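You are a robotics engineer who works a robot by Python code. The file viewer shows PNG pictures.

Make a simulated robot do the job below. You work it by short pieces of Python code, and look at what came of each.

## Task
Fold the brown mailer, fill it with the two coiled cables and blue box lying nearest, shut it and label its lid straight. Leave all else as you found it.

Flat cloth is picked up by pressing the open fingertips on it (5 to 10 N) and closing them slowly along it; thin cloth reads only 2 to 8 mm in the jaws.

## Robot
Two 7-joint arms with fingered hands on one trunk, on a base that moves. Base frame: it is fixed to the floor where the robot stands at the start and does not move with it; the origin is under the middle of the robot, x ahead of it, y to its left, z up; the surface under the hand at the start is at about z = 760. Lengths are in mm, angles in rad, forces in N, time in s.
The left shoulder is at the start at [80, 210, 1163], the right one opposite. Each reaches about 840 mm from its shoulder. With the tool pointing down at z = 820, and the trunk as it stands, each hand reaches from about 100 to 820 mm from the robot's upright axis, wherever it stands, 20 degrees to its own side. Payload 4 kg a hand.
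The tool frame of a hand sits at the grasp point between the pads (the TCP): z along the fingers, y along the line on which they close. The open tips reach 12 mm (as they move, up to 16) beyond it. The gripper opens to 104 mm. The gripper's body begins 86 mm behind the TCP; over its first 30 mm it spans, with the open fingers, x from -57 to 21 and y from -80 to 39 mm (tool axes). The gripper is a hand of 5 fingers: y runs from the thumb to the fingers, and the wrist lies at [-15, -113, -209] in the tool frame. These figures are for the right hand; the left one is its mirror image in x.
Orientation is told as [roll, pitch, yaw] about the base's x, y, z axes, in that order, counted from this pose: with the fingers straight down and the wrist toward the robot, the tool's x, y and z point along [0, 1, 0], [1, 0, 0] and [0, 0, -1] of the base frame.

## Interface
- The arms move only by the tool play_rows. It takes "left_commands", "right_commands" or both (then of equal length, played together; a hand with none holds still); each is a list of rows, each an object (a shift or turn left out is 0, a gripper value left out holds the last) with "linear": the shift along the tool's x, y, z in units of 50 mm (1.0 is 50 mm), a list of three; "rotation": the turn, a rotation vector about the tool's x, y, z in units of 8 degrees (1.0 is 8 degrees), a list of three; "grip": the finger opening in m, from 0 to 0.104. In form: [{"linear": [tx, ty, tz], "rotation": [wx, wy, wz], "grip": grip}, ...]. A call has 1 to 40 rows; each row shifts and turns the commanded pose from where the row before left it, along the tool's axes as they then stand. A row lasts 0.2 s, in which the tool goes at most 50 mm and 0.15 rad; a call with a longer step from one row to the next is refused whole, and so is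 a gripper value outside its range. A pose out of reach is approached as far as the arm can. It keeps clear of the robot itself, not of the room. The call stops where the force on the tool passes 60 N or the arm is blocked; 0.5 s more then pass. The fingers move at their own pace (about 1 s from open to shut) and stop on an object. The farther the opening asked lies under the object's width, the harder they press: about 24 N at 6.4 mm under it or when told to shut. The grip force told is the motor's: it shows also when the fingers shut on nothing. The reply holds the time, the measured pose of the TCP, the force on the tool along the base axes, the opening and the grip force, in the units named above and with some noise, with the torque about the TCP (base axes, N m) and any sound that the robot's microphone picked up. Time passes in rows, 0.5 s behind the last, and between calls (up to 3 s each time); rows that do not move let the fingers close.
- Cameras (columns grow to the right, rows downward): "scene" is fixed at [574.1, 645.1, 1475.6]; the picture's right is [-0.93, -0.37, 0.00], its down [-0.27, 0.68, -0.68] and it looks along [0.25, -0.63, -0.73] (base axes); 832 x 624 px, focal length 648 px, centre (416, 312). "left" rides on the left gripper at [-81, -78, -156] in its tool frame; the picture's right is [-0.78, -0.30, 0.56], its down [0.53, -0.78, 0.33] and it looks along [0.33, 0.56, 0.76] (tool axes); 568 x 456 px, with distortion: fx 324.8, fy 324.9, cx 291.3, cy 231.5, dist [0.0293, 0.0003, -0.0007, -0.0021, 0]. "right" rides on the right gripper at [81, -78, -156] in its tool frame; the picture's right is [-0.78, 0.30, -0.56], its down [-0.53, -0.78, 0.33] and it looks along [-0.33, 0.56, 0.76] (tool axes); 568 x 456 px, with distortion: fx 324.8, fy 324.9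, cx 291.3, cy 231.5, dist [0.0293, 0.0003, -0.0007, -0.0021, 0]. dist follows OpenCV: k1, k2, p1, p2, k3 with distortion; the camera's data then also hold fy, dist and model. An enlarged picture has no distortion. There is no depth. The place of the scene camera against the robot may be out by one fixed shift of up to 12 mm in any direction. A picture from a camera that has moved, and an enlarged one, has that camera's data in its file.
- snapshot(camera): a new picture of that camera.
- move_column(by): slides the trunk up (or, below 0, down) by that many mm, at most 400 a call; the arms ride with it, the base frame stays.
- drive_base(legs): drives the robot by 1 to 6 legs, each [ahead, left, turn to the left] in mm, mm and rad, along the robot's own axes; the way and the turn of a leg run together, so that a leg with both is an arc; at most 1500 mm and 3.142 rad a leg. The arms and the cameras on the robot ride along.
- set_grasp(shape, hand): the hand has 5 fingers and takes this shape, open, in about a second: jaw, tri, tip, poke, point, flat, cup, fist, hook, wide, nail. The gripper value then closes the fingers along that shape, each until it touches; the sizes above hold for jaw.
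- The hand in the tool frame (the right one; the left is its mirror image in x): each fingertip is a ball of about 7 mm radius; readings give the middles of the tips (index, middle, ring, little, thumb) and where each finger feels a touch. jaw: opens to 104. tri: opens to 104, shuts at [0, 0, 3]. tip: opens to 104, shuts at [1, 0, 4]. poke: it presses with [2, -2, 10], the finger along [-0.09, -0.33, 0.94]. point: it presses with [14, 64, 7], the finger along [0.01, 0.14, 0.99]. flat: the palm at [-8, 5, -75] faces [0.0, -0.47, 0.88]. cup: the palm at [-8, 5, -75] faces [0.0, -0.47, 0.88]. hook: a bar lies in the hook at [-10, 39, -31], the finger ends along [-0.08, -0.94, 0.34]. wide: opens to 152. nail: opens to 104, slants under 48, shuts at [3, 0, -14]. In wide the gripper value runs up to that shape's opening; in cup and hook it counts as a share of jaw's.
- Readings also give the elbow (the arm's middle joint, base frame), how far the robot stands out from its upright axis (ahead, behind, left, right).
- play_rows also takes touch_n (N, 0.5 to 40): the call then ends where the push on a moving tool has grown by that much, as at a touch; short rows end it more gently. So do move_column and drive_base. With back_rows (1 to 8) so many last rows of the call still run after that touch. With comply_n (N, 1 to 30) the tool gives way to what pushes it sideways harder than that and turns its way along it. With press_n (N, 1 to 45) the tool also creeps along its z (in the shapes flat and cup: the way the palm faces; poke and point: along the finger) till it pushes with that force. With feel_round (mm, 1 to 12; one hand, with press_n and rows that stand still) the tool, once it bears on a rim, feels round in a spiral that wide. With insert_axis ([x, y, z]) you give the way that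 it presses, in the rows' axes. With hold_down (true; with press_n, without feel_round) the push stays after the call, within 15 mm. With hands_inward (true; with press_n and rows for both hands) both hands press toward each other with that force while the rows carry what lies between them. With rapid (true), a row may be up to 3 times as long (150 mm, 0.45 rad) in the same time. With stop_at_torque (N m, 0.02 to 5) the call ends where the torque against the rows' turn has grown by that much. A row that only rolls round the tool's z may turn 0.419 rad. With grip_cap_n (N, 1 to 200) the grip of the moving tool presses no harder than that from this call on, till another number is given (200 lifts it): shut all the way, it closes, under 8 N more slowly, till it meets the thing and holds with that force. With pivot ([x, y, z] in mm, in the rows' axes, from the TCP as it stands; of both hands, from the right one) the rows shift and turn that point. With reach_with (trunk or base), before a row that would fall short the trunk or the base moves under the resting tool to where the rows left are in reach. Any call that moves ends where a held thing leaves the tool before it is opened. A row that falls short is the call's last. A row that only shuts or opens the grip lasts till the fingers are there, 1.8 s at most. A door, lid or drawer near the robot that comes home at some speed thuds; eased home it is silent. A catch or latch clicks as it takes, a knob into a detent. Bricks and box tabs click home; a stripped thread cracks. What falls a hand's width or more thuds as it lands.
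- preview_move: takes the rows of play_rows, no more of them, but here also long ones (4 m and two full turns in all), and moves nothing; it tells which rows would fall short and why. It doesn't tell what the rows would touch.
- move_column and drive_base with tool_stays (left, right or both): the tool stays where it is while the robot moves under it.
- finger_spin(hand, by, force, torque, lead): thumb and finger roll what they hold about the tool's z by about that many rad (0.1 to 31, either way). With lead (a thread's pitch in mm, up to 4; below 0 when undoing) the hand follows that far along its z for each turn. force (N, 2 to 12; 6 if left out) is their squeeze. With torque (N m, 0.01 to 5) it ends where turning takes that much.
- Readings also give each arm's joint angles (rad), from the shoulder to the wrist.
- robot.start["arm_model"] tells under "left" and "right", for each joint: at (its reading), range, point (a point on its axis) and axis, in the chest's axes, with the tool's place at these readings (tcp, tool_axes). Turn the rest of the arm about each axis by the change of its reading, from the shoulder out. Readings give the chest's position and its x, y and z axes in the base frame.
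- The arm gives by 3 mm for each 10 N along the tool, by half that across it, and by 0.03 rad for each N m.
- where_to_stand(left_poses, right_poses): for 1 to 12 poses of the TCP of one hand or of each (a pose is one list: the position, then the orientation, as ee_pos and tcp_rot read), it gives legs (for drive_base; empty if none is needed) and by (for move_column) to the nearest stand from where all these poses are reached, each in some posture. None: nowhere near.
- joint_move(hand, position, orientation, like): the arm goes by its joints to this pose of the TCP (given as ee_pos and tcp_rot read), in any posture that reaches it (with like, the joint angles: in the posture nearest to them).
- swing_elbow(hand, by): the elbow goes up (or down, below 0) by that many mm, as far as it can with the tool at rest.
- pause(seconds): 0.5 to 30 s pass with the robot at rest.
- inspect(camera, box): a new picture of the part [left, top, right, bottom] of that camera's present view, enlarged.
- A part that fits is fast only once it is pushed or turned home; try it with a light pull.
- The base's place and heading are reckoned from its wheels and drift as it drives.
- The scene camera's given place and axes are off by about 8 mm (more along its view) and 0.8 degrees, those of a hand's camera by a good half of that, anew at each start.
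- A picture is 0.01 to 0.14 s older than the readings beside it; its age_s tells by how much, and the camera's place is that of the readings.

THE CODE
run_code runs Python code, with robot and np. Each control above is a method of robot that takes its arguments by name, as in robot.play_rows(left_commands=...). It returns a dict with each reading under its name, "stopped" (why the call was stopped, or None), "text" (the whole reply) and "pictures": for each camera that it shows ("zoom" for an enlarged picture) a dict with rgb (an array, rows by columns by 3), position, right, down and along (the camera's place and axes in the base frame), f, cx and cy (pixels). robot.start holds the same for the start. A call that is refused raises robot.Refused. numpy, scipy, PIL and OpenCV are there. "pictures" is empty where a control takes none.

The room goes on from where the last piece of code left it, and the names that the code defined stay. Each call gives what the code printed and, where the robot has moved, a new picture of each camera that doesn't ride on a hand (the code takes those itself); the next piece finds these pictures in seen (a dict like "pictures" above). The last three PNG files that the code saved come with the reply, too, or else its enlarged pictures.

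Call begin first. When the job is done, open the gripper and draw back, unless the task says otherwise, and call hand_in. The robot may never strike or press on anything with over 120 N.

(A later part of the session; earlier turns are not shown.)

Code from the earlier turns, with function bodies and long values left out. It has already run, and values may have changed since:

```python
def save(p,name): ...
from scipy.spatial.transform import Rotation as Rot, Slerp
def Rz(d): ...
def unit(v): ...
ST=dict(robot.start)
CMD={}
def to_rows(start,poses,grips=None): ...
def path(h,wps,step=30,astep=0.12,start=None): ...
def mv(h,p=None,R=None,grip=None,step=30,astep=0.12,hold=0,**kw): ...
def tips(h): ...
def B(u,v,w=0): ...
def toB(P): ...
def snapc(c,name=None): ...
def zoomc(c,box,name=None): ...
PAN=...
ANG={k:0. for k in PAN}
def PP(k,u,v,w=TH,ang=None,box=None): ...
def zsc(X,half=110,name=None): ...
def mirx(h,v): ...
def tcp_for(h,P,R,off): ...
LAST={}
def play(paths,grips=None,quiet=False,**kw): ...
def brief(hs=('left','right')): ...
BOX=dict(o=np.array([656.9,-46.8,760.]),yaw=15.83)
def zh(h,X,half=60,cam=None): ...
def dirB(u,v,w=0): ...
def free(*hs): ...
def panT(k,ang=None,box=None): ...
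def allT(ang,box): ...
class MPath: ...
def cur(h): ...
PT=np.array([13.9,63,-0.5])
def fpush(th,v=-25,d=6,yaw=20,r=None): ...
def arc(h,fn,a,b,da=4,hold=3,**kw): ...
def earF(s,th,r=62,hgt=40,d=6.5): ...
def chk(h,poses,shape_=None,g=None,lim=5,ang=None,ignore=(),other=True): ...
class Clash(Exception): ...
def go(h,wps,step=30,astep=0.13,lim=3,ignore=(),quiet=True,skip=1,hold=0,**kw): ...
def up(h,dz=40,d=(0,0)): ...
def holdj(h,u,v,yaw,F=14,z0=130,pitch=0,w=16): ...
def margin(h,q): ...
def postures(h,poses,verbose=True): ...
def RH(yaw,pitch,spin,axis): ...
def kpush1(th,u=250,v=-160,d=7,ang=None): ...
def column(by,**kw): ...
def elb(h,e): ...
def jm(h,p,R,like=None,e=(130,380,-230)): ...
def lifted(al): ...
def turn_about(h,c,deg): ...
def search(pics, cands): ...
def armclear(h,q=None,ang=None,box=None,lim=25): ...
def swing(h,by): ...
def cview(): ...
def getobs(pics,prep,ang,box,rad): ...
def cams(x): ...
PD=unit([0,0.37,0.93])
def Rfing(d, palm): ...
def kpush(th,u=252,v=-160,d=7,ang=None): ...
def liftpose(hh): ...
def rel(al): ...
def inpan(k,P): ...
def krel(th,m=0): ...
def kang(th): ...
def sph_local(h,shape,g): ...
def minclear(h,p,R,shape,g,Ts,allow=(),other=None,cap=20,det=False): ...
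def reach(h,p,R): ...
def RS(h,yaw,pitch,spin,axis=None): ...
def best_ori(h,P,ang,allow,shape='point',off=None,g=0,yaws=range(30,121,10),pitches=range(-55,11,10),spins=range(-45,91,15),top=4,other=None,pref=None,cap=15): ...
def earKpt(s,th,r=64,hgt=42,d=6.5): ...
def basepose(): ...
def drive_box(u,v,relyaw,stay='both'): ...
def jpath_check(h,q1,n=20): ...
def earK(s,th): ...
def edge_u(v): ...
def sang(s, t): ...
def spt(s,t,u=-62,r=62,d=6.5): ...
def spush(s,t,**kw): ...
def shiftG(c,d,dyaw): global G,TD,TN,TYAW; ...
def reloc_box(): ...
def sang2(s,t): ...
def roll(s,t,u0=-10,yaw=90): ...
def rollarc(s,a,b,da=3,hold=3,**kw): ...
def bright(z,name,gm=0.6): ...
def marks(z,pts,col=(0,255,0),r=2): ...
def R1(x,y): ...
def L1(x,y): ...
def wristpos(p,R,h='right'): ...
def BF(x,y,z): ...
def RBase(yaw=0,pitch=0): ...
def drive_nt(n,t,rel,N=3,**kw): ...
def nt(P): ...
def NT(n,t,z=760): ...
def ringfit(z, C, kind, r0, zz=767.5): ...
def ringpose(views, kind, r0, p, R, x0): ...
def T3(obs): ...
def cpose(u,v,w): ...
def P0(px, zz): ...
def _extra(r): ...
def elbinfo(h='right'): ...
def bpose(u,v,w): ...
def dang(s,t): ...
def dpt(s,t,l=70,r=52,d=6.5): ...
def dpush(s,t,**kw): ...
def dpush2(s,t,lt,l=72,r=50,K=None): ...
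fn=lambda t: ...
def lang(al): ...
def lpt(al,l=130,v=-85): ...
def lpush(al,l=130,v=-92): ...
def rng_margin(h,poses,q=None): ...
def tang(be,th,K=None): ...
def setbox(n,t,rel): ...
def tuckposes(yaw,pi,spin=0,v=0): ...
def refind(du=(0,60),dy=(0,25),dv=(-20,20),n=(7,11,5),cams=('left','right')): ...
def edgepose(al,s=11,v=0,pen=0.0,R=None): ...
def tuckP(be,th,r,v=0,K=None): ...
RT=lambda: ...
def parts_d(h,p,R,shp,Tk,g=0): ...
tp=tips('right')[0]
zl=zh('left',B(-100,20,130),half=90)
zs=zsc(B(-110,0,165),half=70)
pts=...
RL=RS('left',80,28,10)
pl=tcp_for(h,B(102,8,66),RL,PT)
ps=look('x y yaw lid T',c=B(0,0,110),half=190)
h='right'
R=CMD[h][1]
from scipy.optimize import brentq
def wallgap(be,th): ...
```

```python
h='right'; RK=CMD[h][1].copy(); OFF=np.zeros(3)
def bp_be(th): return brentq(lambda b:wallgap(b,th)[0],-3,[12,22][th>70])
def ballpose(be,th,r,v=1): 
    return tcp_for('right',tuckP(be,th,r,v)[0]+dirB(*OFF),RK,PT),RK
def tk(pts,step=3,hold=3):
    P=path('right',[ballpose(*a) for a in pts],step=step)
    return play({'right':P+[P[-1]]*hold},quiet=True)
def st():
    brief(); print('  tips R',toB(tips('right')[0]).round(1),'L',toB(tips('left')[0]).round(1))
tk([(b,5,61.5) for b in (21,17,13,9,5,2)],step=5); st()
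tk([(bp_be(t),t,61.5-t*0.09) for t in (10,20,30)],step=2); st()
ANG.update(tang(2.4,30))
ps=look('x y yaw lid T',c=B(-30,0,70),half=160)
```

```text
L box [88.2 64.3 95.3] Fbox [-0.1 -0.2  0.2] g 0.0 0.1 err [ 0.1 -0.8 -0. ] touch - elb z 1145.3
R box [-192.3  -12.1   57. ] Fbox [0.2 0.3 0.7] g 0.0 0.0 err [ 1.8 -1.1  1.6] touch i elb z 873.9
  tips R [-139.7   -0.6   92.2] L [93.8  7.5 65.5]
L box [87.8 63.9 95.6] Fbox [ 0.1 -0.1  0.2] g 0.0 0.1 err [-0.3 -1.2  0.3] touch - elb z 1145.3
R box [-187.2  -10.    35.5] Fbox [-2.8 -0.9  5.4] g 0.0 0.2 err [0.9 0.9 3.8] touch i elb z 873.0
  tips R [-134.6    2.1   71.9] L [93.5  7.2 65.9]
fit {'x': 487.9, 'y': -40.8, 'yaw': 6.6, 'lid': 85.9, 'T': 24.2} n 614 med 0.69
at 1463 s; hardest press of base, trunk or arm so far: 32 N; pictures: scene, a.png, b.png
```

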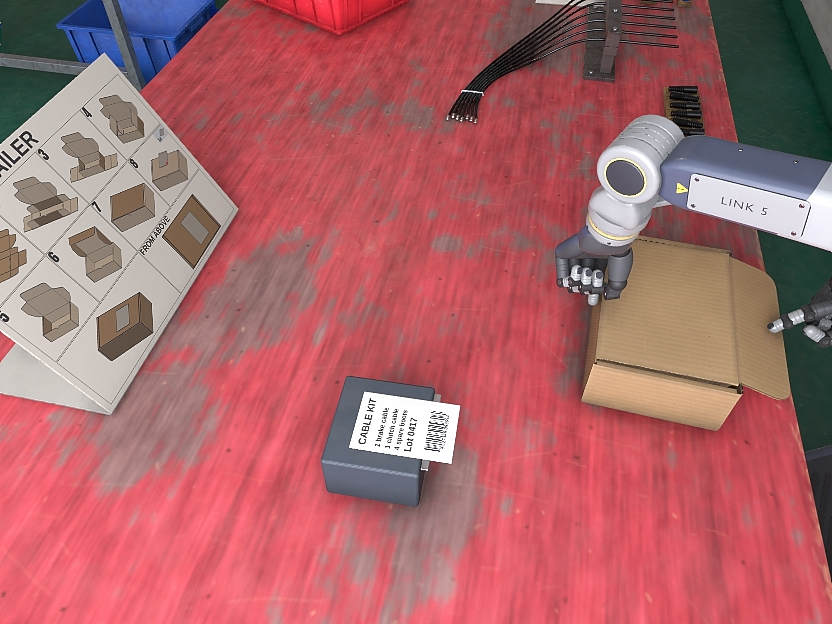

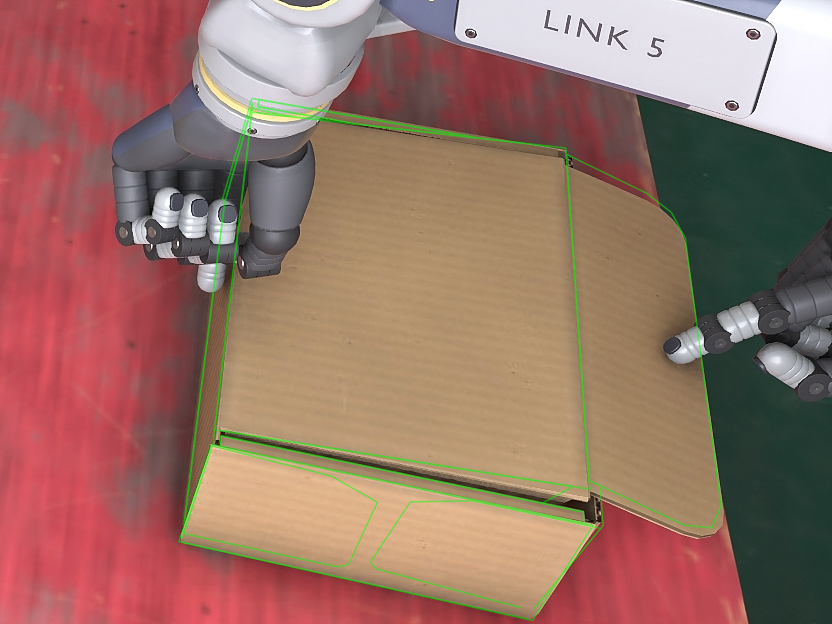

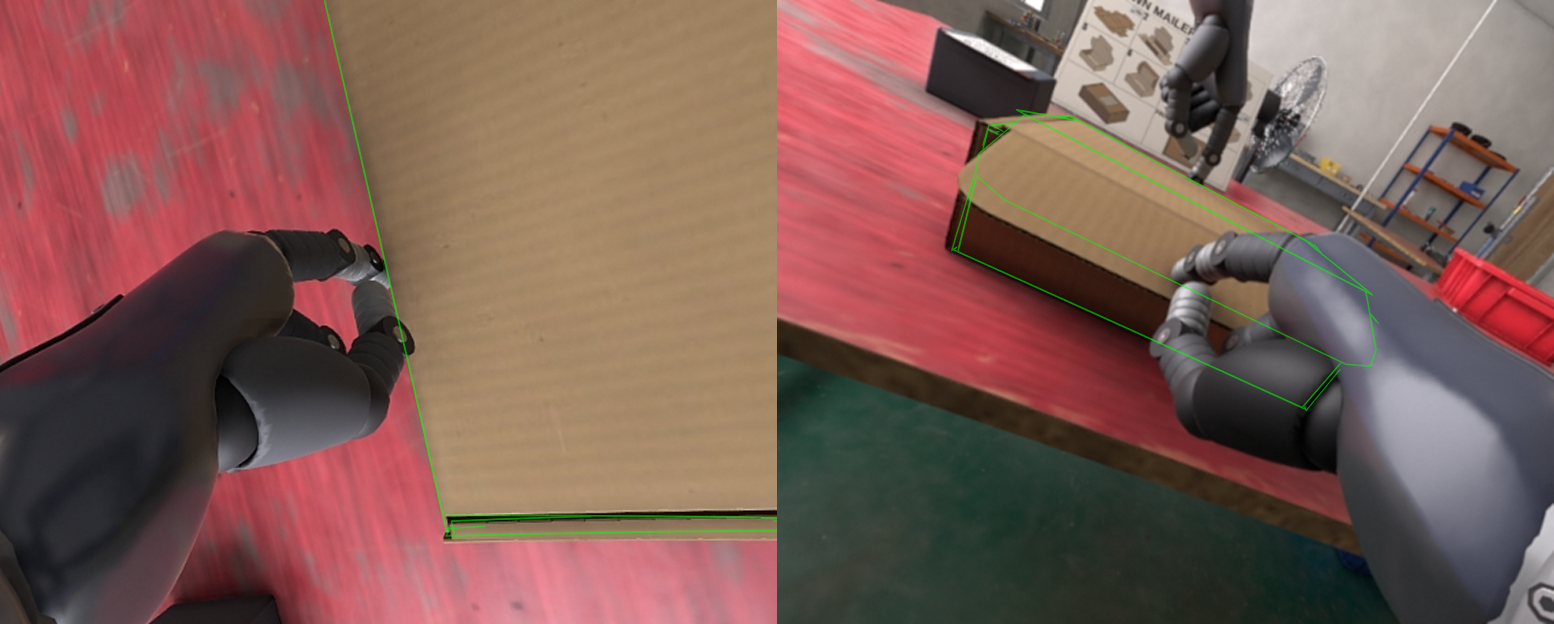

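```python
ANG.update(tang(0.5,28)); ANG['F']=89; BOX['o']=np.array([487.5,-41.5,760.]); BOX['yaw']=7.0
ps=look('x y yaw lid T F',c=B(-70,40,70),half=110,rads=(5,3,2))
st()
```

```text
fit {'x': 487.2, 'y': -39.6, 'yaw': 6.4, 'lid': 89.2, 'T': 21.0, 'F': 87.4} n 450 med 0.5
L box [86.3 62.9 95.6] Fbox [ 0.1 -0.1  0.2] g 0.0 0.1 err [-0.3 -1.2  0.3] touch - elb z 1145.3
R box [-188.   -13.6   35.5] Fbox [-2.8 -0.9  5.4] g 0.0 0.2 err [0.9 0.9 3.8] touch i elb z 873.0
  tips R [-135.6   -0.9   71.9] L [92.5  6.2 65.9]
at 1463 s; hardest press of base, trunk or arm so far: 32 N; pictures: a.png, b.png
```

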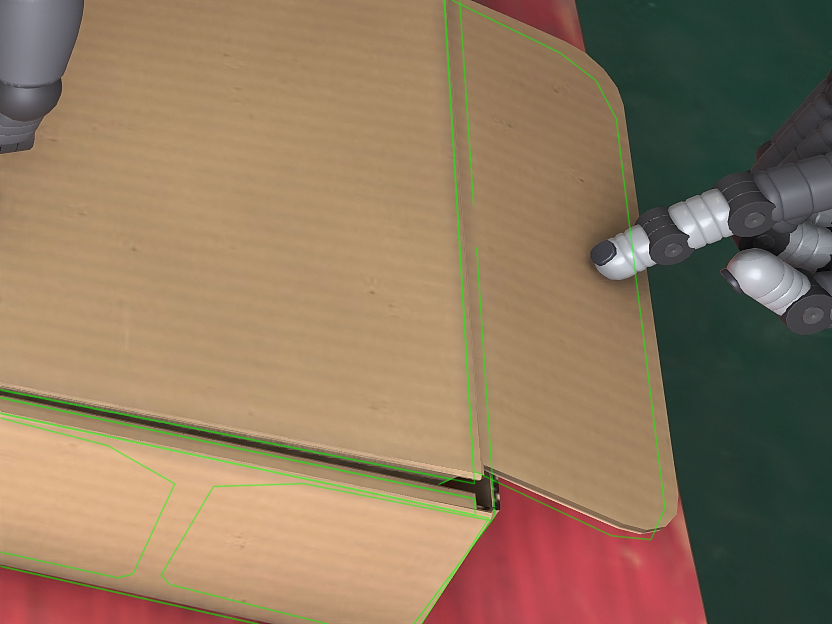

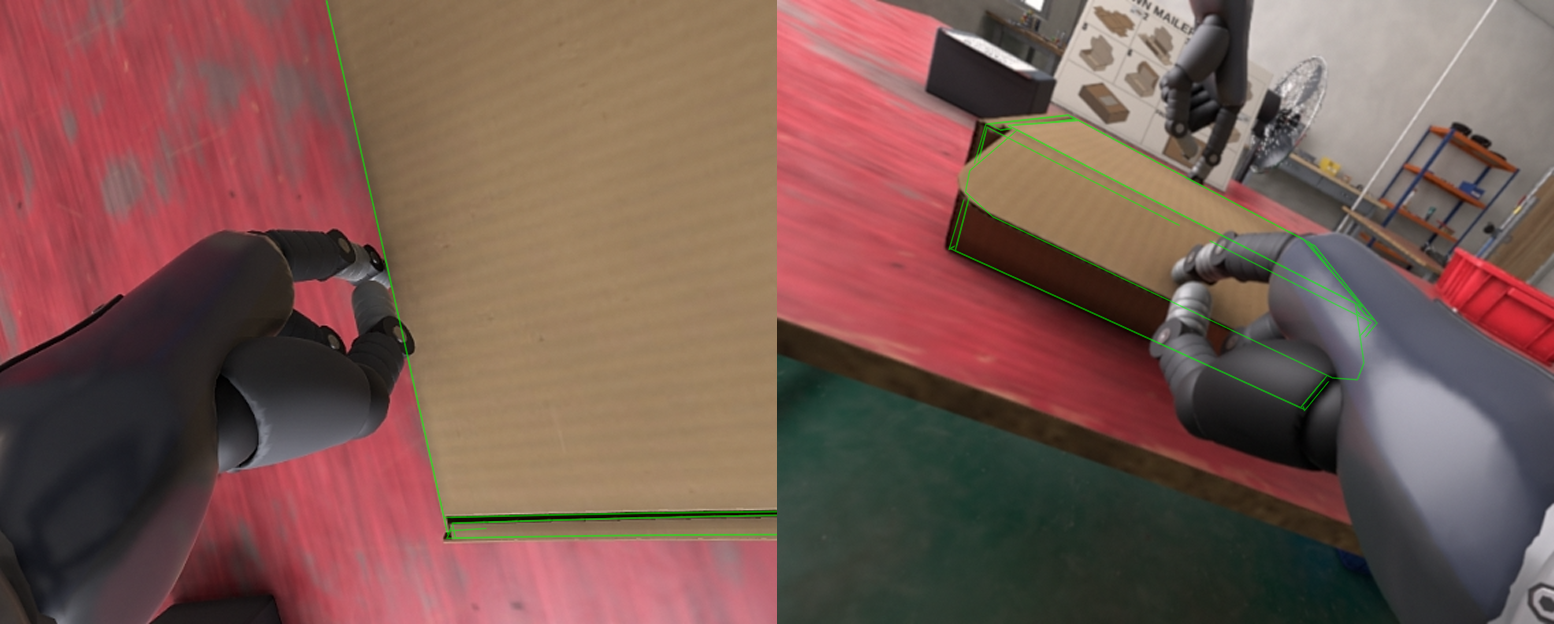

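```python
BOX['o']=np.array([487.3,-41.2,760.]); BOX['yaw']=6.8; ANG['F']=85.5
def ballpose(be,th,r,pen=2.5,v=1):
    a=tang(be,th); return tcp_for('right',PP('T',326+r,v,-7+pen,a)+dirB(*OFF),RK,PT),RK
tk([(bp_be(t),t,61.5-t*0.09,1.5) for t in (36,43,50)],step=2); st()
tk([(bp_be(t),t,61.5-t*0.09,2) for t in (55,60,64)],step=2); st()
ANG.update(tang(6,62)); ANG['F']=88
def peek(X=None,half=75,pts=None):
    X=B(-90,60,80) if X is None else X
    zs=zsc(X,half=half); pr=snapc('right')
    pts=[PP('T',398,v,0) for v in (-90,-45,0,45,90)]+[PP('T',326+r,112,0) for r in (0,12,25,37,50)]+[PP('lid',326,v,0) for v in (-117,-56,0,56,117)]+[PP('F',-161.5,v,0) for v in (-124,-50,50,100,124)]+[tips('right')[0]]
    zr=zoomc('right',[40,40,400,330])
    save(marks(zs,pts),'a.png'); save(marks(zr,pts),'b.png'); return zs,zr
zs,zr=peek()
```

```text
L box [87.3 63.9 95.6] Fbox [ 1.3 -0.5 -0.5] g 96.2 0.0 err [ 0.2 -1.1  0.3] touch i elb z 1145.3
R box [-178.2  -10.5   27.2] Fbox [-4.8 -1.   5.4] g 0.0 0.1 err [-1.5  0.3  4.9] touch i elb z 874.2
  tips R [-127.3    2.1   63.3] L [95.8  7.4 66.3]
L box [88.6 64.8 94.7] Fbox [4.5 0.3 0.1] g 96.2 0.0 err [ 1.4 -0.1 -0.6] touch i elb z 1143.6
R box [-168.5   -8.9   24. ] Fbox [-5.6 -0.   3.1] g 0.0 0.1 err [-1.8  1.9  1.2] touch i elb z 867.5
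  tips R [-115.2    3.    60.7] L [97.5  8.3 65.5]
at 1468 s; hardest press of base, trunk or arm so far: 32 N; pictures: scene, a.png, b.png
```

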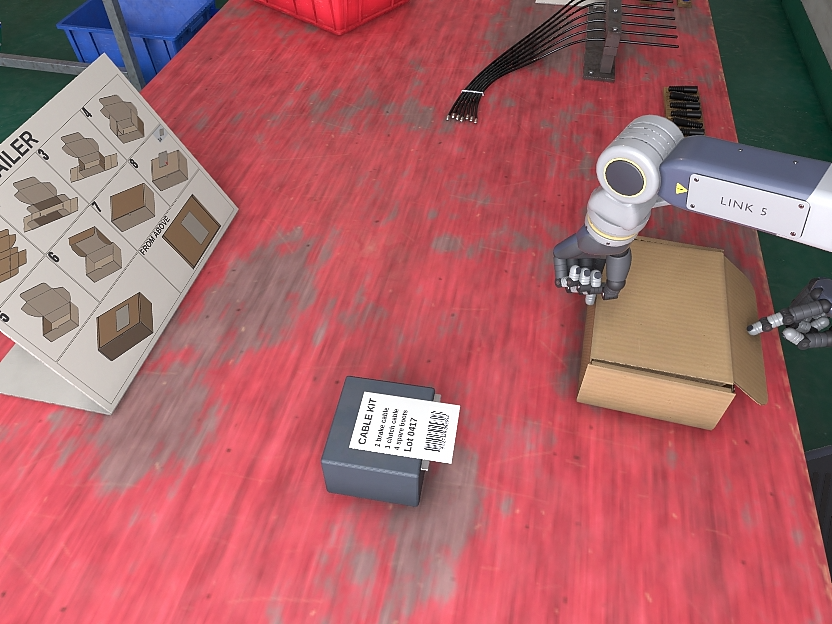

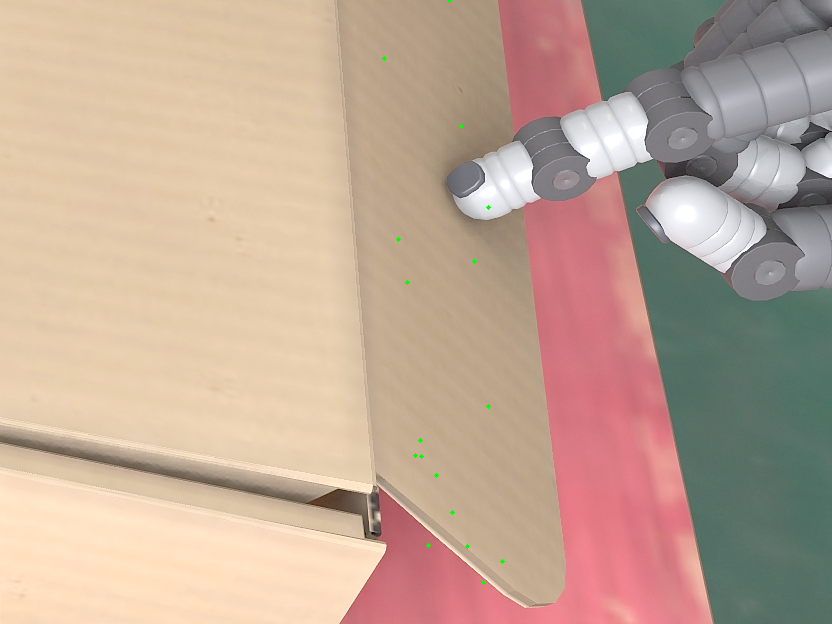

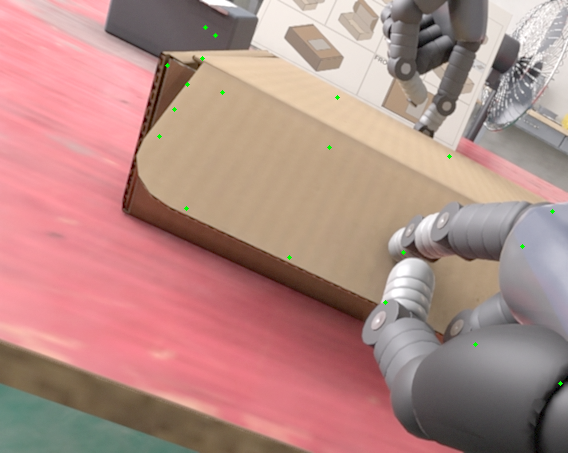

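```python
def setlen(LL,LT):
    global L1,L2
    L1=162+LL; L2=L1+LT
    PAN['lid']=('K',(162,0),(1,0),[(162,-117),(L1,-117),(L1,117),(162,117)])
    PAN['T']=('lid',(L1,0),(1,0),[(L1,-112),(L2-22,-112),(L2-7,-106),(L2,-90),(L2,90),(L2-7,106),(L2-22,112),(L1,112)])
    import matplotlib.path as mp
    for k in ('lid','T'): PPATH[k]=mp.Path(np.array(PAN[k][3],float))
try: setlen(165.5,73)
except Exception as e: print(e, type(PPATH['T']))
pics=look(save_=False,c=B(-30,0,70),half=160)
o0=BOX['o'].copy()
c=[(dict(tang(be,th),F=90),dict(BOX,o=o0+dirB(du,0,0),yaw=y)) for be in (1,2.5,4) for th in (40,44,48,52,56) for du in (3,5,7,9) for y in (5.5,6.5)]
search([pics[0],pics[2]],c); print(BOX,ANG['lid'],ANG['T'])
ps=look('x y yaw lid T F',c=B(-30,0,70),half=150,rads=(6,4,2))
```

```text
No module named 'matplotlib' <class 'MPath'>
{'o': array([494.25, -40.37, 760.  ]), 'yaw': 6.5, 'pitch': 0.0, 'roll': 0.0} 88.0 40
fit {'x': 494.2, 'y': -38.7, 'yaw': 7.0, 'lid': 88.4, 'T': 39.1, 'F': 87.9} n 771 med 0.49
at 1468 s; hardest press of base, trunk or arm so far: 32 N; pictures: a.png, b.png
```

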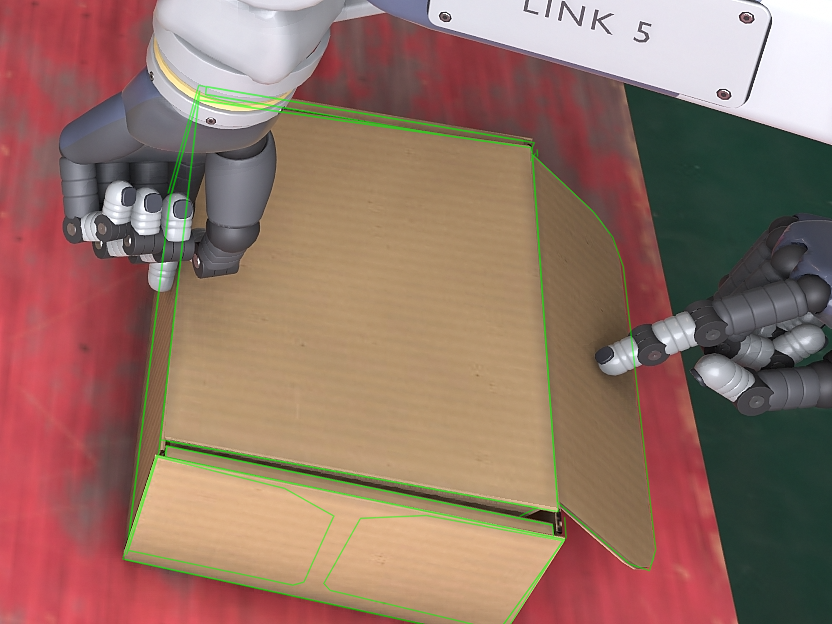

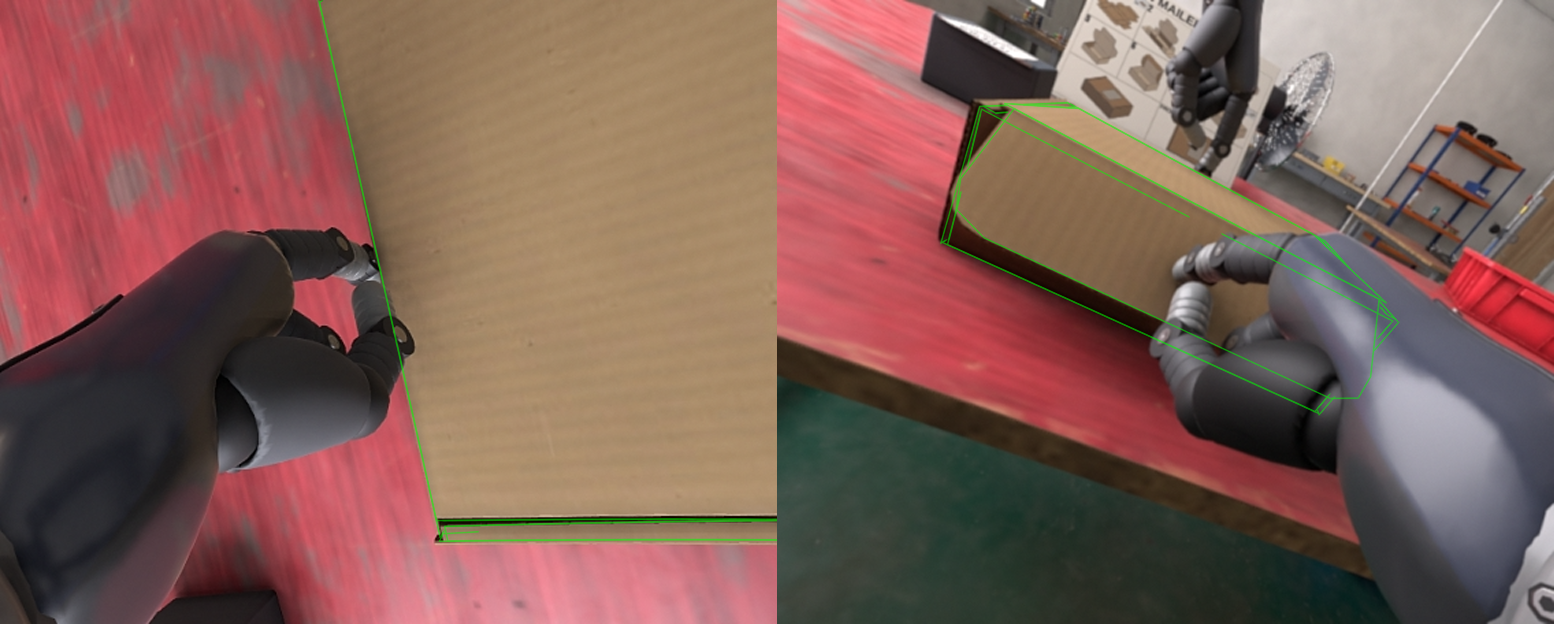

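```python
import copy
for k in ('lid','T'): PPATH[k]=MPath(np.array(PAN[k][3],float))
def wallgap(be,th):
    T=panT('T',tang(be,th),BOX); C=PP('F',-161.5,30,0); q=(C-T[:3,3])@T[:3,:3]; return q[2]-3.2, q[0]-L1
def state():
    be=180-ANG['K']-ANG['lid']; th=ANG['T']; T=panT('T',ANG,BOX); q=(tips('right')[0]-T[:3,3])@T[:3,:3]
    F=-np.array(LAST.get('right_mean force') or ST['right_force'])@T[:3,:3]
    print(f"be {be:.1f} th {th:.1f} F {ANG['F']:.1f} K {ANG['K']:.1f} r {q[0]-L1:.1f} gap {-q[2]:.1f} v {q[1]:.1f} fn {F[2]:.1f} ft {-F[0]:.1f} wallgap {np.round(wallgap(be,th),1)} tipout {toB(PP('T',L2,0,0))[[0,2]].round(1)} wall_in {toB(PP('F',-161.5,30,3.2))[[0,2]].round(1)}")
    return be,th,q[0]-L1,-q[2],q[1]
def tstep(pts,step=2,fitn='x y yaw lid T F',show=True):
    be,th,r,gap,v=state(); P0=PP('T',L1+r,v,-gap); p,R=CMD['right']; W=[]
    for b,t in pts:
        W.append((p+PP('T',L1+r-0.122*((t-b)-(th-be)),v,-gap,tang(b,t))-P0,R))
    P=path('right',W,step=step); play({'right':P+[P[-1]]*4},quiet=True); st()
    ANG.update(tang(*pts[-1])); return refit(fitn,show)
def refit(fitn='x y yaw lid T F',show=True):
    pics=look(save_=False,c=B(-30,0,80),half=150); o0=BOX['o'].copy(); be=180-ANG['K']-ANG['lid']; th=ANG['T']
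    c=[(tang(be+db,th+dt),dict(BOX,o=o0+dirB(du,0,0))) for db in (-4,-2,0,2) for dt in (-12,-8,-4,0,4) for du in (-3,0,3)]
    search([pics[0],pics[2]],c)
    ps=look(fitn,c=B(-30,0,80),half=150,rads=(6,4,2),save_=show); return state()
state()
print([(t,round(bp_be(t),1)) for t in (40,50,60,70,80,85,90)])
tstep([(bp_be(46)+.3,46),(bp_be(53)+.5,53),(bp_be(60)+.7,60)])
```

```text
be 2.1 th 39.1 F 87.9 K 89.5 r 48.3 gap 2.8 v 1.8 fn 5.9 ft 2.6 wallgap [-0.3  9.4] tipout [-140.4   43.5] wall_in [-84.8  79.6]
[(40, 2.3), (50, 3.1), (60, 4.4), (70, 6.4), (80, 10.2), (85, 13.3), (90, 17.6)]
be 2.1 th 39.1 F 87.9 K 89.5 r 48.3 gap 2.8 v 1.8 fn 5.9 ft 2.6 wallgap [-0.3  9.4] tipout [-140.4   43.5] wall_in [-84.8  79.6]
L box [81.8 62.9 95. ] Fbox [ 7.   0.1 -0.3] g 0.0 0.0 err [ 1.5  0.1 -0.3] touch i elb z 1143.6
R box [-164.9  -11.7   22.5] Fbox [-7.3 -0.4  2.5] g 0.0 0.0 err [-2.3  0.   0.8] touch i elb z 870.3
  tips R [-112.4    0.8   57.9] L [88.9  6.3 66.4]
fit {'x': 495.3, 'y': -38.8, 'yaw': 7.1, 'lid': 88.6, 'T': 52.9, 'F': 87.6} n 426 med 0.51
be 1.9 th 52.9 F 87.6 K 89.5 r 41.8 gap 6.0 v 1.2 fn 7.3 ft 2.7 wallgap [-3.3  9.2] tipout [-128.4   29.9] wall_in [-85.1  79.6]
at 1471 s; hardest press of base, trunk or arm so far: 32 N; pictures: scene, a.png, b.png
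```

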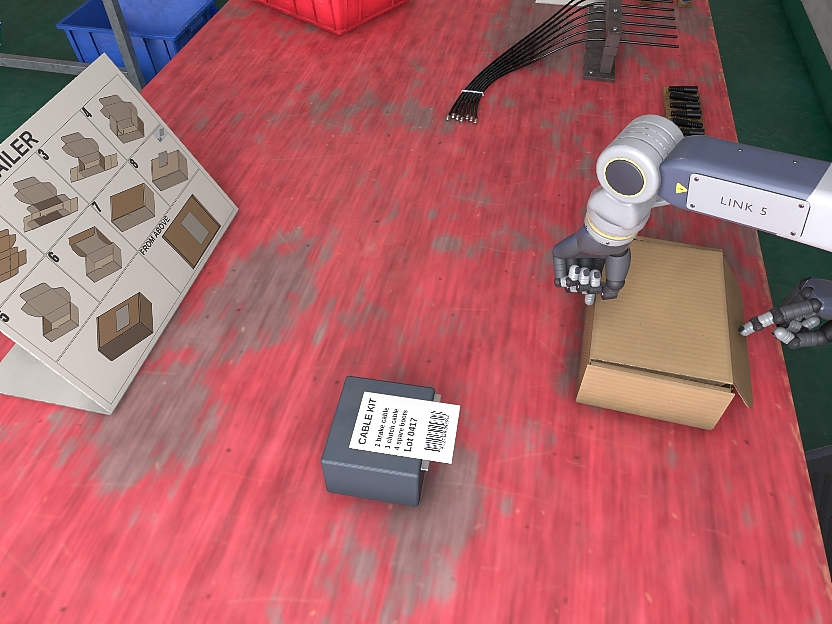

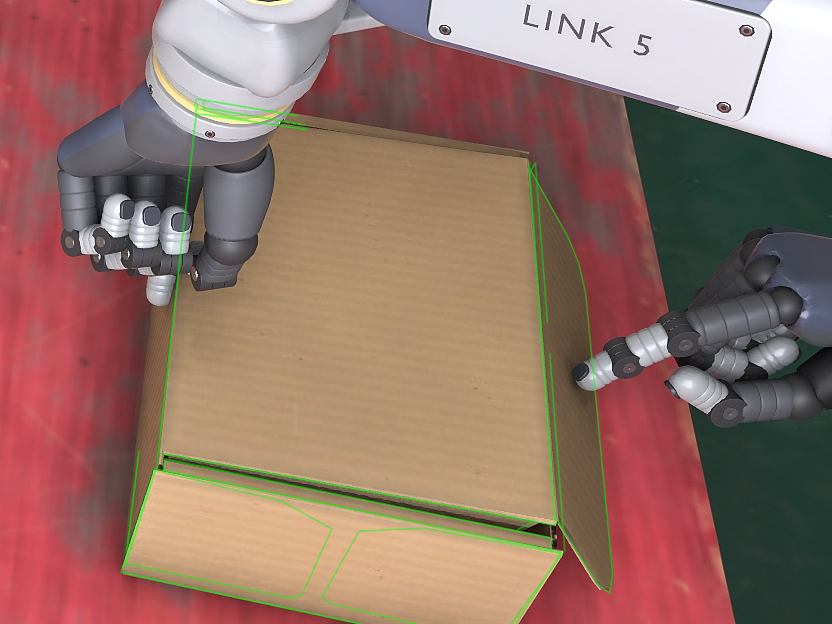

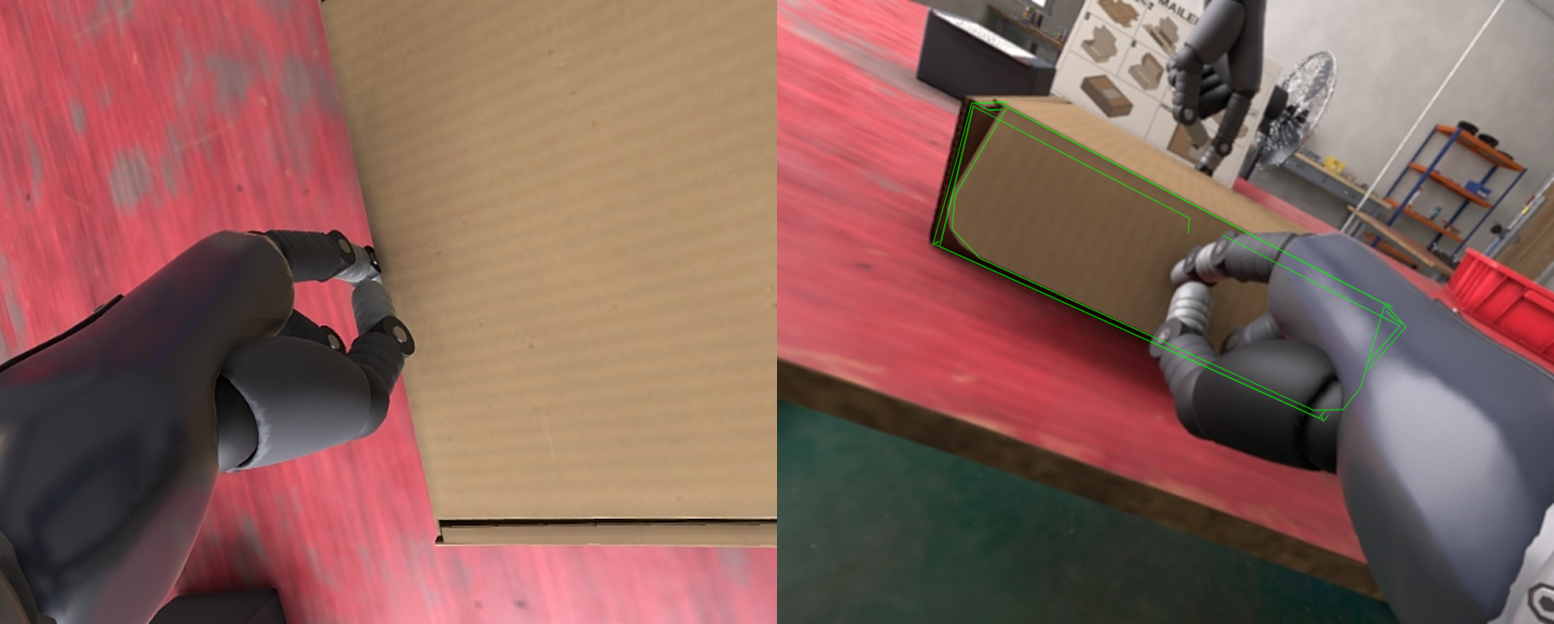

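```python
T=panT('T',ANG,BOX); dT=T[:3,0]; nT=T[:3,2]
z=zsc(tips('right')[0],half=22); save(marks(z,[]),'a.png')
for i in range(5):
    mv('right',CMD['right'][0]+dT*4-nT*0.5,step=2,hold=4,quiet=True)
    F=-np.array(LAST.get('right_mean force'))@T[:3,:3]; q=(tips('right')[0]-T[:3,3])@T[:3,:3]
    print(i,'r',round(q[0]-L1,1),'gap',round(-q[2],1),'fn',round(F[2],1),'ft(tipward)',round(F[0],1),'ratio',round(F[0]/F[2],2),LAST['right_touch'][0], 'L',(np.array(LAST['left_mean force'] if 'left_mean force' in LAST else ST['left_force'])@Rz(BOX['yaw'])).round(1))
z=zsc(tips('right')[0],half=22); save(marks(z,[]),'b.png')
refit(show=False)
```

```text
0 r 39.9 gap 6.8 fn 6.0 ft(tipward) 0.1 ratio 0.02 [10.6, 72.2, 3.4] L [6.7 0.1 0.2]
1 r 46.3 gap 7.5 fn 6.4 ft(tipward) 2.6 ratio 0.4 [10.0, 68.8, 4.8] L [5.6 0.6 0.8]
2 r 52.5 gap 7.4 fn 5.3 ft(tipward) 2.2 ratio 0.41 [10.0, 69.0, 4.4] L [5.1 0.9 0.6]
3 r 56.7 gap 7.4 fn 4.1 ft(tipward) 1.6 ratio 0.38 [10.4, 67.7, 5.1] L [4.4 0.5 0.5]
4 r 57.1 gap 7.0 fn 4.7 ft(tipward) 1.2 ratio 0.25 [10.8, 69.3, 4.7] L [ 2.9 -0.3 -0.2]
fit {'x': 491.4, 'y': -40.0, 'yaw': 6.6, 'lid': 89.0, 'T': 53.7, 'F': 90.1} n 419 med 0.52
be 1.5 th 53.7 F 90.1 K 89.5 r 53.5 gap 5.8 v 1.8 fn 4.7 ft -1.3 wallgap [-1.6  6.1] tipout [-127.3   27.7] wall_in [-81.8  79.6]
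at 1480 s; hardest press of base, trunk or arm so far: 32 N; pictures: scene, a.png, b.png
```

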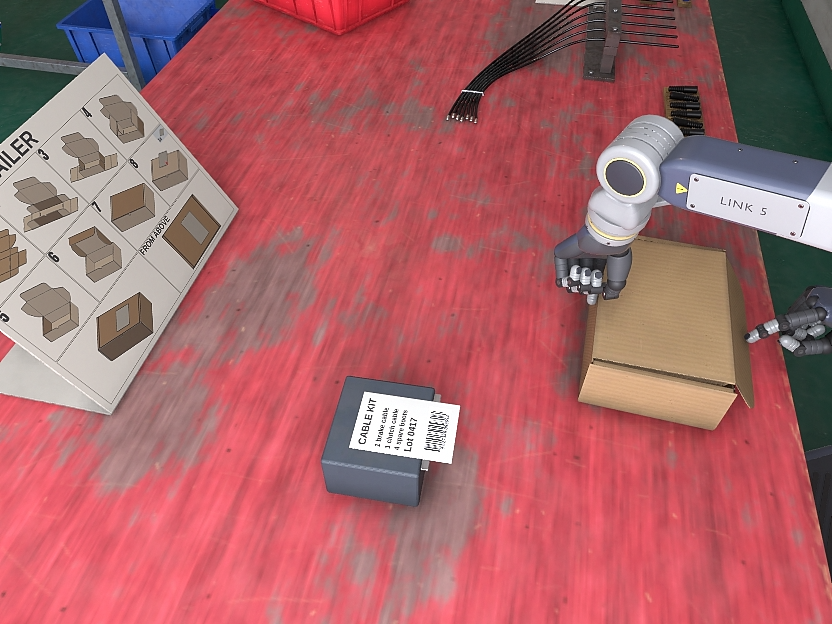

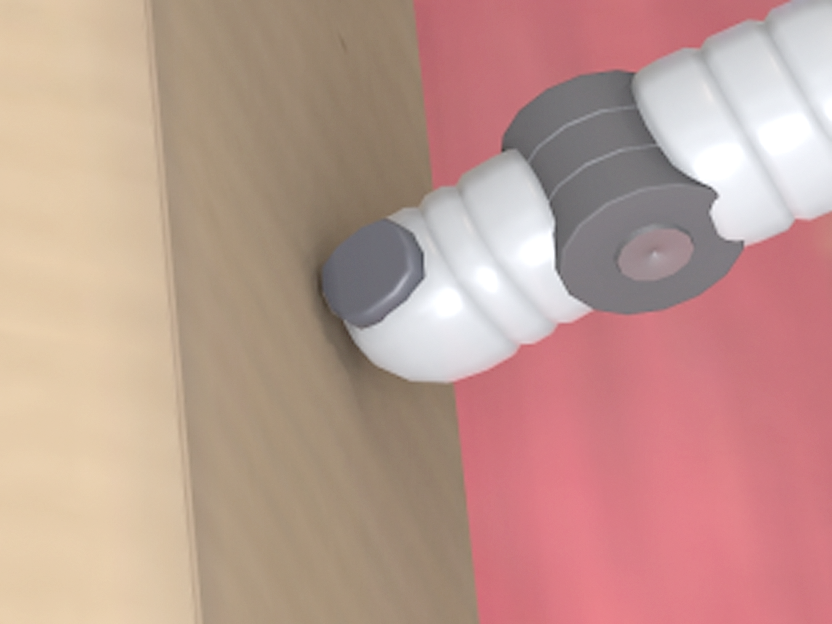

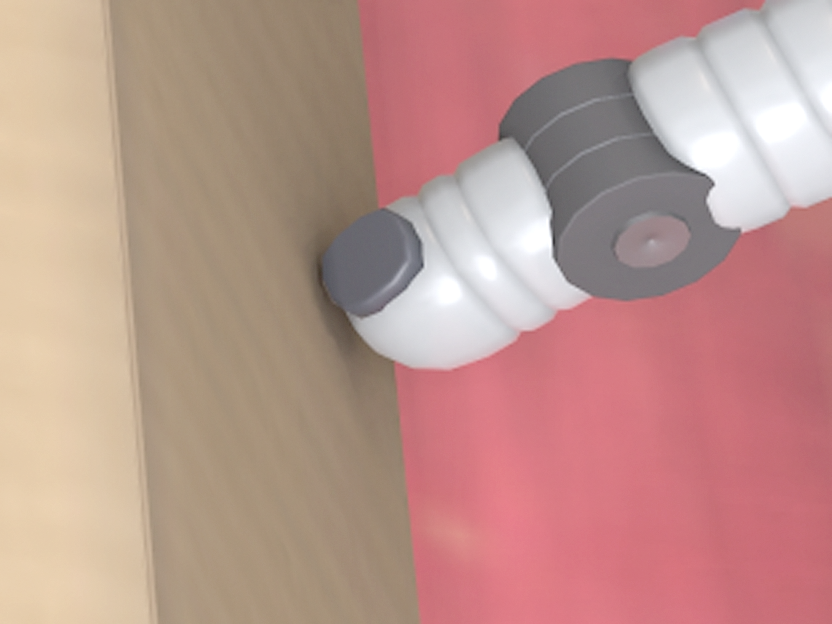

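```python
h='right'
def pivot_path(h,Rn,off,n=8):
    p,R=CMD[h]; P=p+R@mirx(h,off); rv=Rot.from_matrix(Rn@R.T).as_rotvec()
    return [(tcp_for(h,P,Q,off),Q) for Q in [Rot.from_rotvec(rv*f).as_matrix()@R for f in np.linspace(0,1,n+1)[1:]]]
for pi in (-56,-66):
    P=pivot_path(h,RS(h,15,pi,15),PT,10)
    print(pi,chk(h,P,lim=15,ignore=('iD-T',)),rng_margin(h,P),robot.preview_move(right_commands=to_rows(CMD[h],P))['text'][:150])
```

```text
-56 {'lM-table': (-6, 9), 'rM-table': (-5, 9), 'rD-table': (-4, 9), 'lD-table': (-4, 9), 'mM-table': (-2, 9), 'mD-table': (-1, 9), 'iM-T': (10, 8), 'lP-table': (11, 9)} (np.float64(0.5), np.float64(0.0), 870, array([-0.37,  0.01, -0.71,  1.15, -2.11, -0.76,  2.5 ])) every row is in reach
right fingertips at the last pose, as now bent (base frame): [[372.0, -53.0, 805.0], [295.0, -96.0, 773.0], [293.0, -112.0, 771.
-66 {'lM-table': (-20, 9), 'lD-table': (-18, 9), 'rM-table': (-17, 9), 'rD-table': (-15, 9), 'mM-table': (-12, 9), 'mD-table': (-11, 9), 'lP-table': (1, 9), 'tP-table': (4, 9)} (np.float64(0.26), np.float64(0.0), 870, array([-0.44,  0.14, -0.77,  0.88, -2.21, -1.04,  2.74])) every row is in reach
right fingertips at the last pose, as now bent (base frame): [[372.0, -53.0, 805.0], [301.0, -94.0, 759.0], [300.0, -109.0, 755.
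at 1480 s; hardest press of base, trunk or arm so far: 32 N; pictures: scene
```

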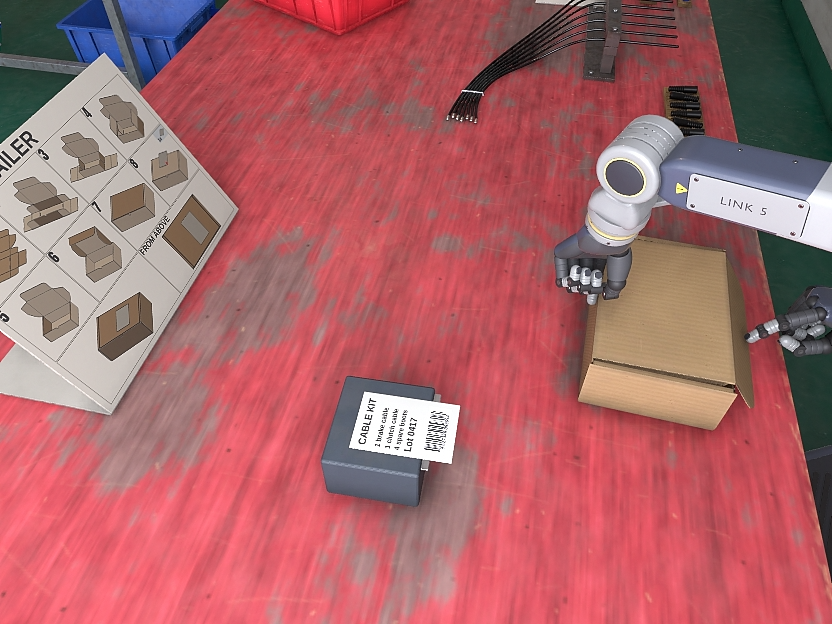

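```python
PDu=unit(PD); DOR=np.array([0,PDu[2],-PDu[1]]); LAT=np.array([1.,0,0])
NAIL=np.array([s*3.6*LAT+3.7*DOR+6.9*PDu for s in (1,-1)]+[s*3.6*LAT+7.8*DOR-1*PDu for s in (1,-1)])
def nailm(R,a): n=panT('T',a,BOX)[:3,2]; return 7-(NAIL@(R.T@n)).max()
ANG['F']=88
states=[(2,54,55),(6,64,55),(12,76,54),(20,88,53),(26,101,52)]
SA=[(tang(b,t),r) for b,t,r in states]; STs=[allT(a,BOX) for a,r in SA]
out=[]
for yaw in range(10,61,10):
  for pi in range(-70,-24,5):
    for sp in range(-100,21,20):
        R=RS('right',yaw,pi,sp); nm=[round(nailm(R,a),1) for a,r in SA]
        if min(nm[:3])<0.5: continue
        cs=[minclear('right',tcp_for('right',PP('T',L1+r,0,-7,a),R,PT),R,'point',0,Ts,[('iD','T'),('iM','T')],det=True) for (a,r),Ts in zip(SA,STs)]
        c=min(cs)
        if c[0]>7: out.append((round(min(nm[:4]),1),round(c[0],1),c[1],yaw,pi,sp,nm))
out.sort(key=lambda a:-a[0])
for o in out[:20]:
    R=RS('right',*o[3:6]); P=pivot_path('right',R,PT,10)+[(tcp_for('right',PP('T',L1+r,0,-7,a),R,PT),R) for a,r in SA]
    print(o,rng_margin('right',P))
```

```text
(np.float64(3.2), np.float64(10.3), 'iD-F', 30, -65, -60, [np.float64(3.3), np.float64(3.2), np.float64(3.2), np.float64(3.2), np.float64(2.9)]) (np.float64(0.03), np.float64(71.7), 872, array([-1.84, -0.25,  0.96,  1.6 , -2.83, -0.17,  1.99]))
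(np.float64(3.1), np.float64(8.0), 'tD-T', 40, -65, -80, [np.float64(3.1), np.float64(3.2), np.float64(3.4), np.float64(3.5), np.float64(3.8)]) (np.float64(0.03), np.float64(119.4), 872, array([-1.84, -0.32,  0.91,  1.72, -2.83, -0.04,  1.68]))
(np.float64(3.0), np.float64(10.3), 'iD-F', 30, -60, -60, [np.float64(3.1), np.float64(3.0), np.float64(3.1), np.float64(3.1), np.float64(2.4)]) (np.float64(0.03), np.float64(70.0), 872, array([-1.84, -0.22,  0.99,  1.65, -2.83, -0.03,  1.98]))
(np.float64(2.9), np.float64(9.4), 'mM-T', 40, -60, -80, [np.float64(2.9), np.float64(3.1), np.float64(3.4), np.float64(3.5), np.float64(3.9)]) (np.float64(0.03), np.float64(105.1), 872, array([-1.24,  0.46,  1.26,  1.41, -2.11,  1.21,  0.24]))
(np.float64(2.8), np.float64(9.0), 'mM-T', 40, -55, -80, [np.float64(2.8), np.float64(3.1), np.float64(3.4), np.float64(3.6), np.float64(3.8)]) (np.float64(0.03), np.float64(79.9), 872, array([-1.25,  0.54,  1.31,  1.46, -2.29,  1.27,  0.32]))
(np.float64(2.7), np.float64(8.2), 'mM-T', 40, -50, -80, [np.float64(2.7), np.float64(3.1), np.float64(3.4), np.float64(3.7), np.float64(3.5)]) (np.float64(0.64), np.float64(0.0), 870, array([-0.88,  0.35,  0.66,  1.49, -2.19,  1.1 ,  0.62]))
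(np.float64(2.7), np.float64(7.2), 'mM-T', 40, -45, -80, [np.float64(2.7), np.float64(3.1), np.float64(3.5), np.float64(3.5), np.float64(3.2)]) (np.float64(0.03), np.float64(0.0), 870, array([-1.09,  0.5 ,  0.99,  1.5 ,  0.71, -1.27, -2.52]))
(np.float64(2.6), np.float64(10.3), 'iD-F', 30, -55, -60, [np.float64(2.9), np.float64(2.9), np.float64(2.9), np.float64(2.6), np.float64(1.9)]) (np.float64(0.03), np.float64(54.8), 872, array([-1.5 ,  0.26,  1.27,  1.52, -1.98,  0.79,  0.69]))
(np.float64(2.4), np.float64(7.6), 'tB-table', 20, -65, -40, [np.float64(3.3), np.float64(3.0), np.float64(2.8), np.float64(2.4), np.float64(1.6)]) (np.float64(0.03), np.float64(24.7), 871, array([-1.84, -0.1 ,  1.02,  1.45, -2.83, -0.32,  2.22]))
(np.float64(2.3), np.float64(10.3), 'iD-F', 30, -70, -80, [np.float64(2.3), np.float64(2.3), np.float64(2.3), np.float64(2.4), np.float64(2.5)]) (np.float64(0.03), np.float64(75.7), 872, array([-1.84, -0.26,  0.95,  1.64, -2.83, -0.14,  1.64]))
(np.float64(2.3), np.float64(9.5), 'mM-T', 30, -60, -40, [np.float64(4.0), np.float64(3.5), np.float64(2.7), np.float64(2.3), np.float64(1.5)]) (np.float64(0.03), np.float64(58.8), 872, array([-1.84, -0.22,  0.98,  1.57, -2.83, -0.17,  2.32]))
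(np.float64(2.1), np.float64(7.7), 'tB-table', 20, -70, -60, [np.float64(2.6), np.float64(2.4), np.float64(2.2), np.float64(2.1), np.float64(2.1)]) (np.float64(0.03), np.float64(35.1), 871, array([-1.84, -0.15,  1.  ,  1.49, -2.83, -0.3 ,  1.9 ]))
(np.float64(2.1), np.float64(10.3), 'iD-F', 30, -65, -80, [np.float64(2.1), np.float64(2.1), np.float64(2.2), np.float64(2.3), np.float64(2.6)]) (np.float64(0.03), np.float64(74.8), 872, array([-1.84, -0.23,  0.98,  1.68, -2.83, -0.  ,  1.62]))
(np.float64(2.1), np.float64(10.3), 'iD-F', 30, -50, -60, [np.float64(2.7), np.float64(2.8), np.float64(2.4), np.float64(2.1), np.float64(1.6)]) (np.float64(0.78), np.float64(0.1), 870, array([-0.71,  0.14,  0.27,  1.57, -2.09,  0.66,  1.05]))
(np.float64(2.0), np.float64(10.3), 'iD-F', 20, -65, -60, [np.float64(2.3), np.float64(2.1), np.float64(2.1), np.float64(2.0), np.float64(2.0)]) (np.float64(0.03), np.float64(30.0), 871, array([-1.84, -0.14,  1.02,  1.55, -2.83, -0.16,  1.9 ]))
(np.float64(1.9), np.float64(10.3), 'iD-F', 20, -60, -60, [np.float64(2.0), np.float64(2.0), np.float64(1.9), np.float64(2.0), np.float64(1.6)]) (np.float64(0.03), np.float64(27.0), 871, array([-1.84, -0.11,  1.06,  1.6 , -2.83, -0.01,  1.9 ]))
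(np.float64(1.9), np.float64(10.3), 'iD-F', 30, -60, -80, [np.float64(1.9), np.float64(2.1), np.float64(2.2), np.float64(2.4), np.float64(2.7)]) (np.float64(0.03), np.float64(55.3), 872, array([-1.49,  0.29,  1.28,  1.54, -2.02,  0.85,  0.36]))
(np.float64(1.9), np.float64(10.3), 'iD-F', 30, -40, -80, [np.float64(1.9), np.float64(2.3), np.float64(2.3), np.float64(2.1), np.float64(1.8)]) (np.float64(0.91), np.float64(0.0), 870, array([-0.61,  0.3 ,  0.14,  1.62,  0.64, -0.98, -1.98]))
(np.float64(1.9), np.float64(7.1), 'mM-T', 30, -25, -100, [np.float64(1.9), np.float64(2.3), np.float64(2.3), np.float64(2.4), np.float64(2.5)]) (np.float64(0.68), np.float64(0.0), 870, array([-0.31,  0.62, -0.36,  1.49,  0.55, -1.32, -1.88]))
(np.float64(1.8), np.float64(10.3), 'iD-F', 20, -60, -40, [np.float64(3.0), np.float64(2.7), np.float64(2.3), np.float64(1.8), np.float64(1.1)]) (np.float64(0.03), np.float64(18.4), 871, array([-1.84, -0.09,  1.05,  1.5 , -2.83, -0.17,  2.23]))
at 1480 s; hardest press of base, trunk or arm so far: 32 N; pictures: none, as the robot has not moved
```

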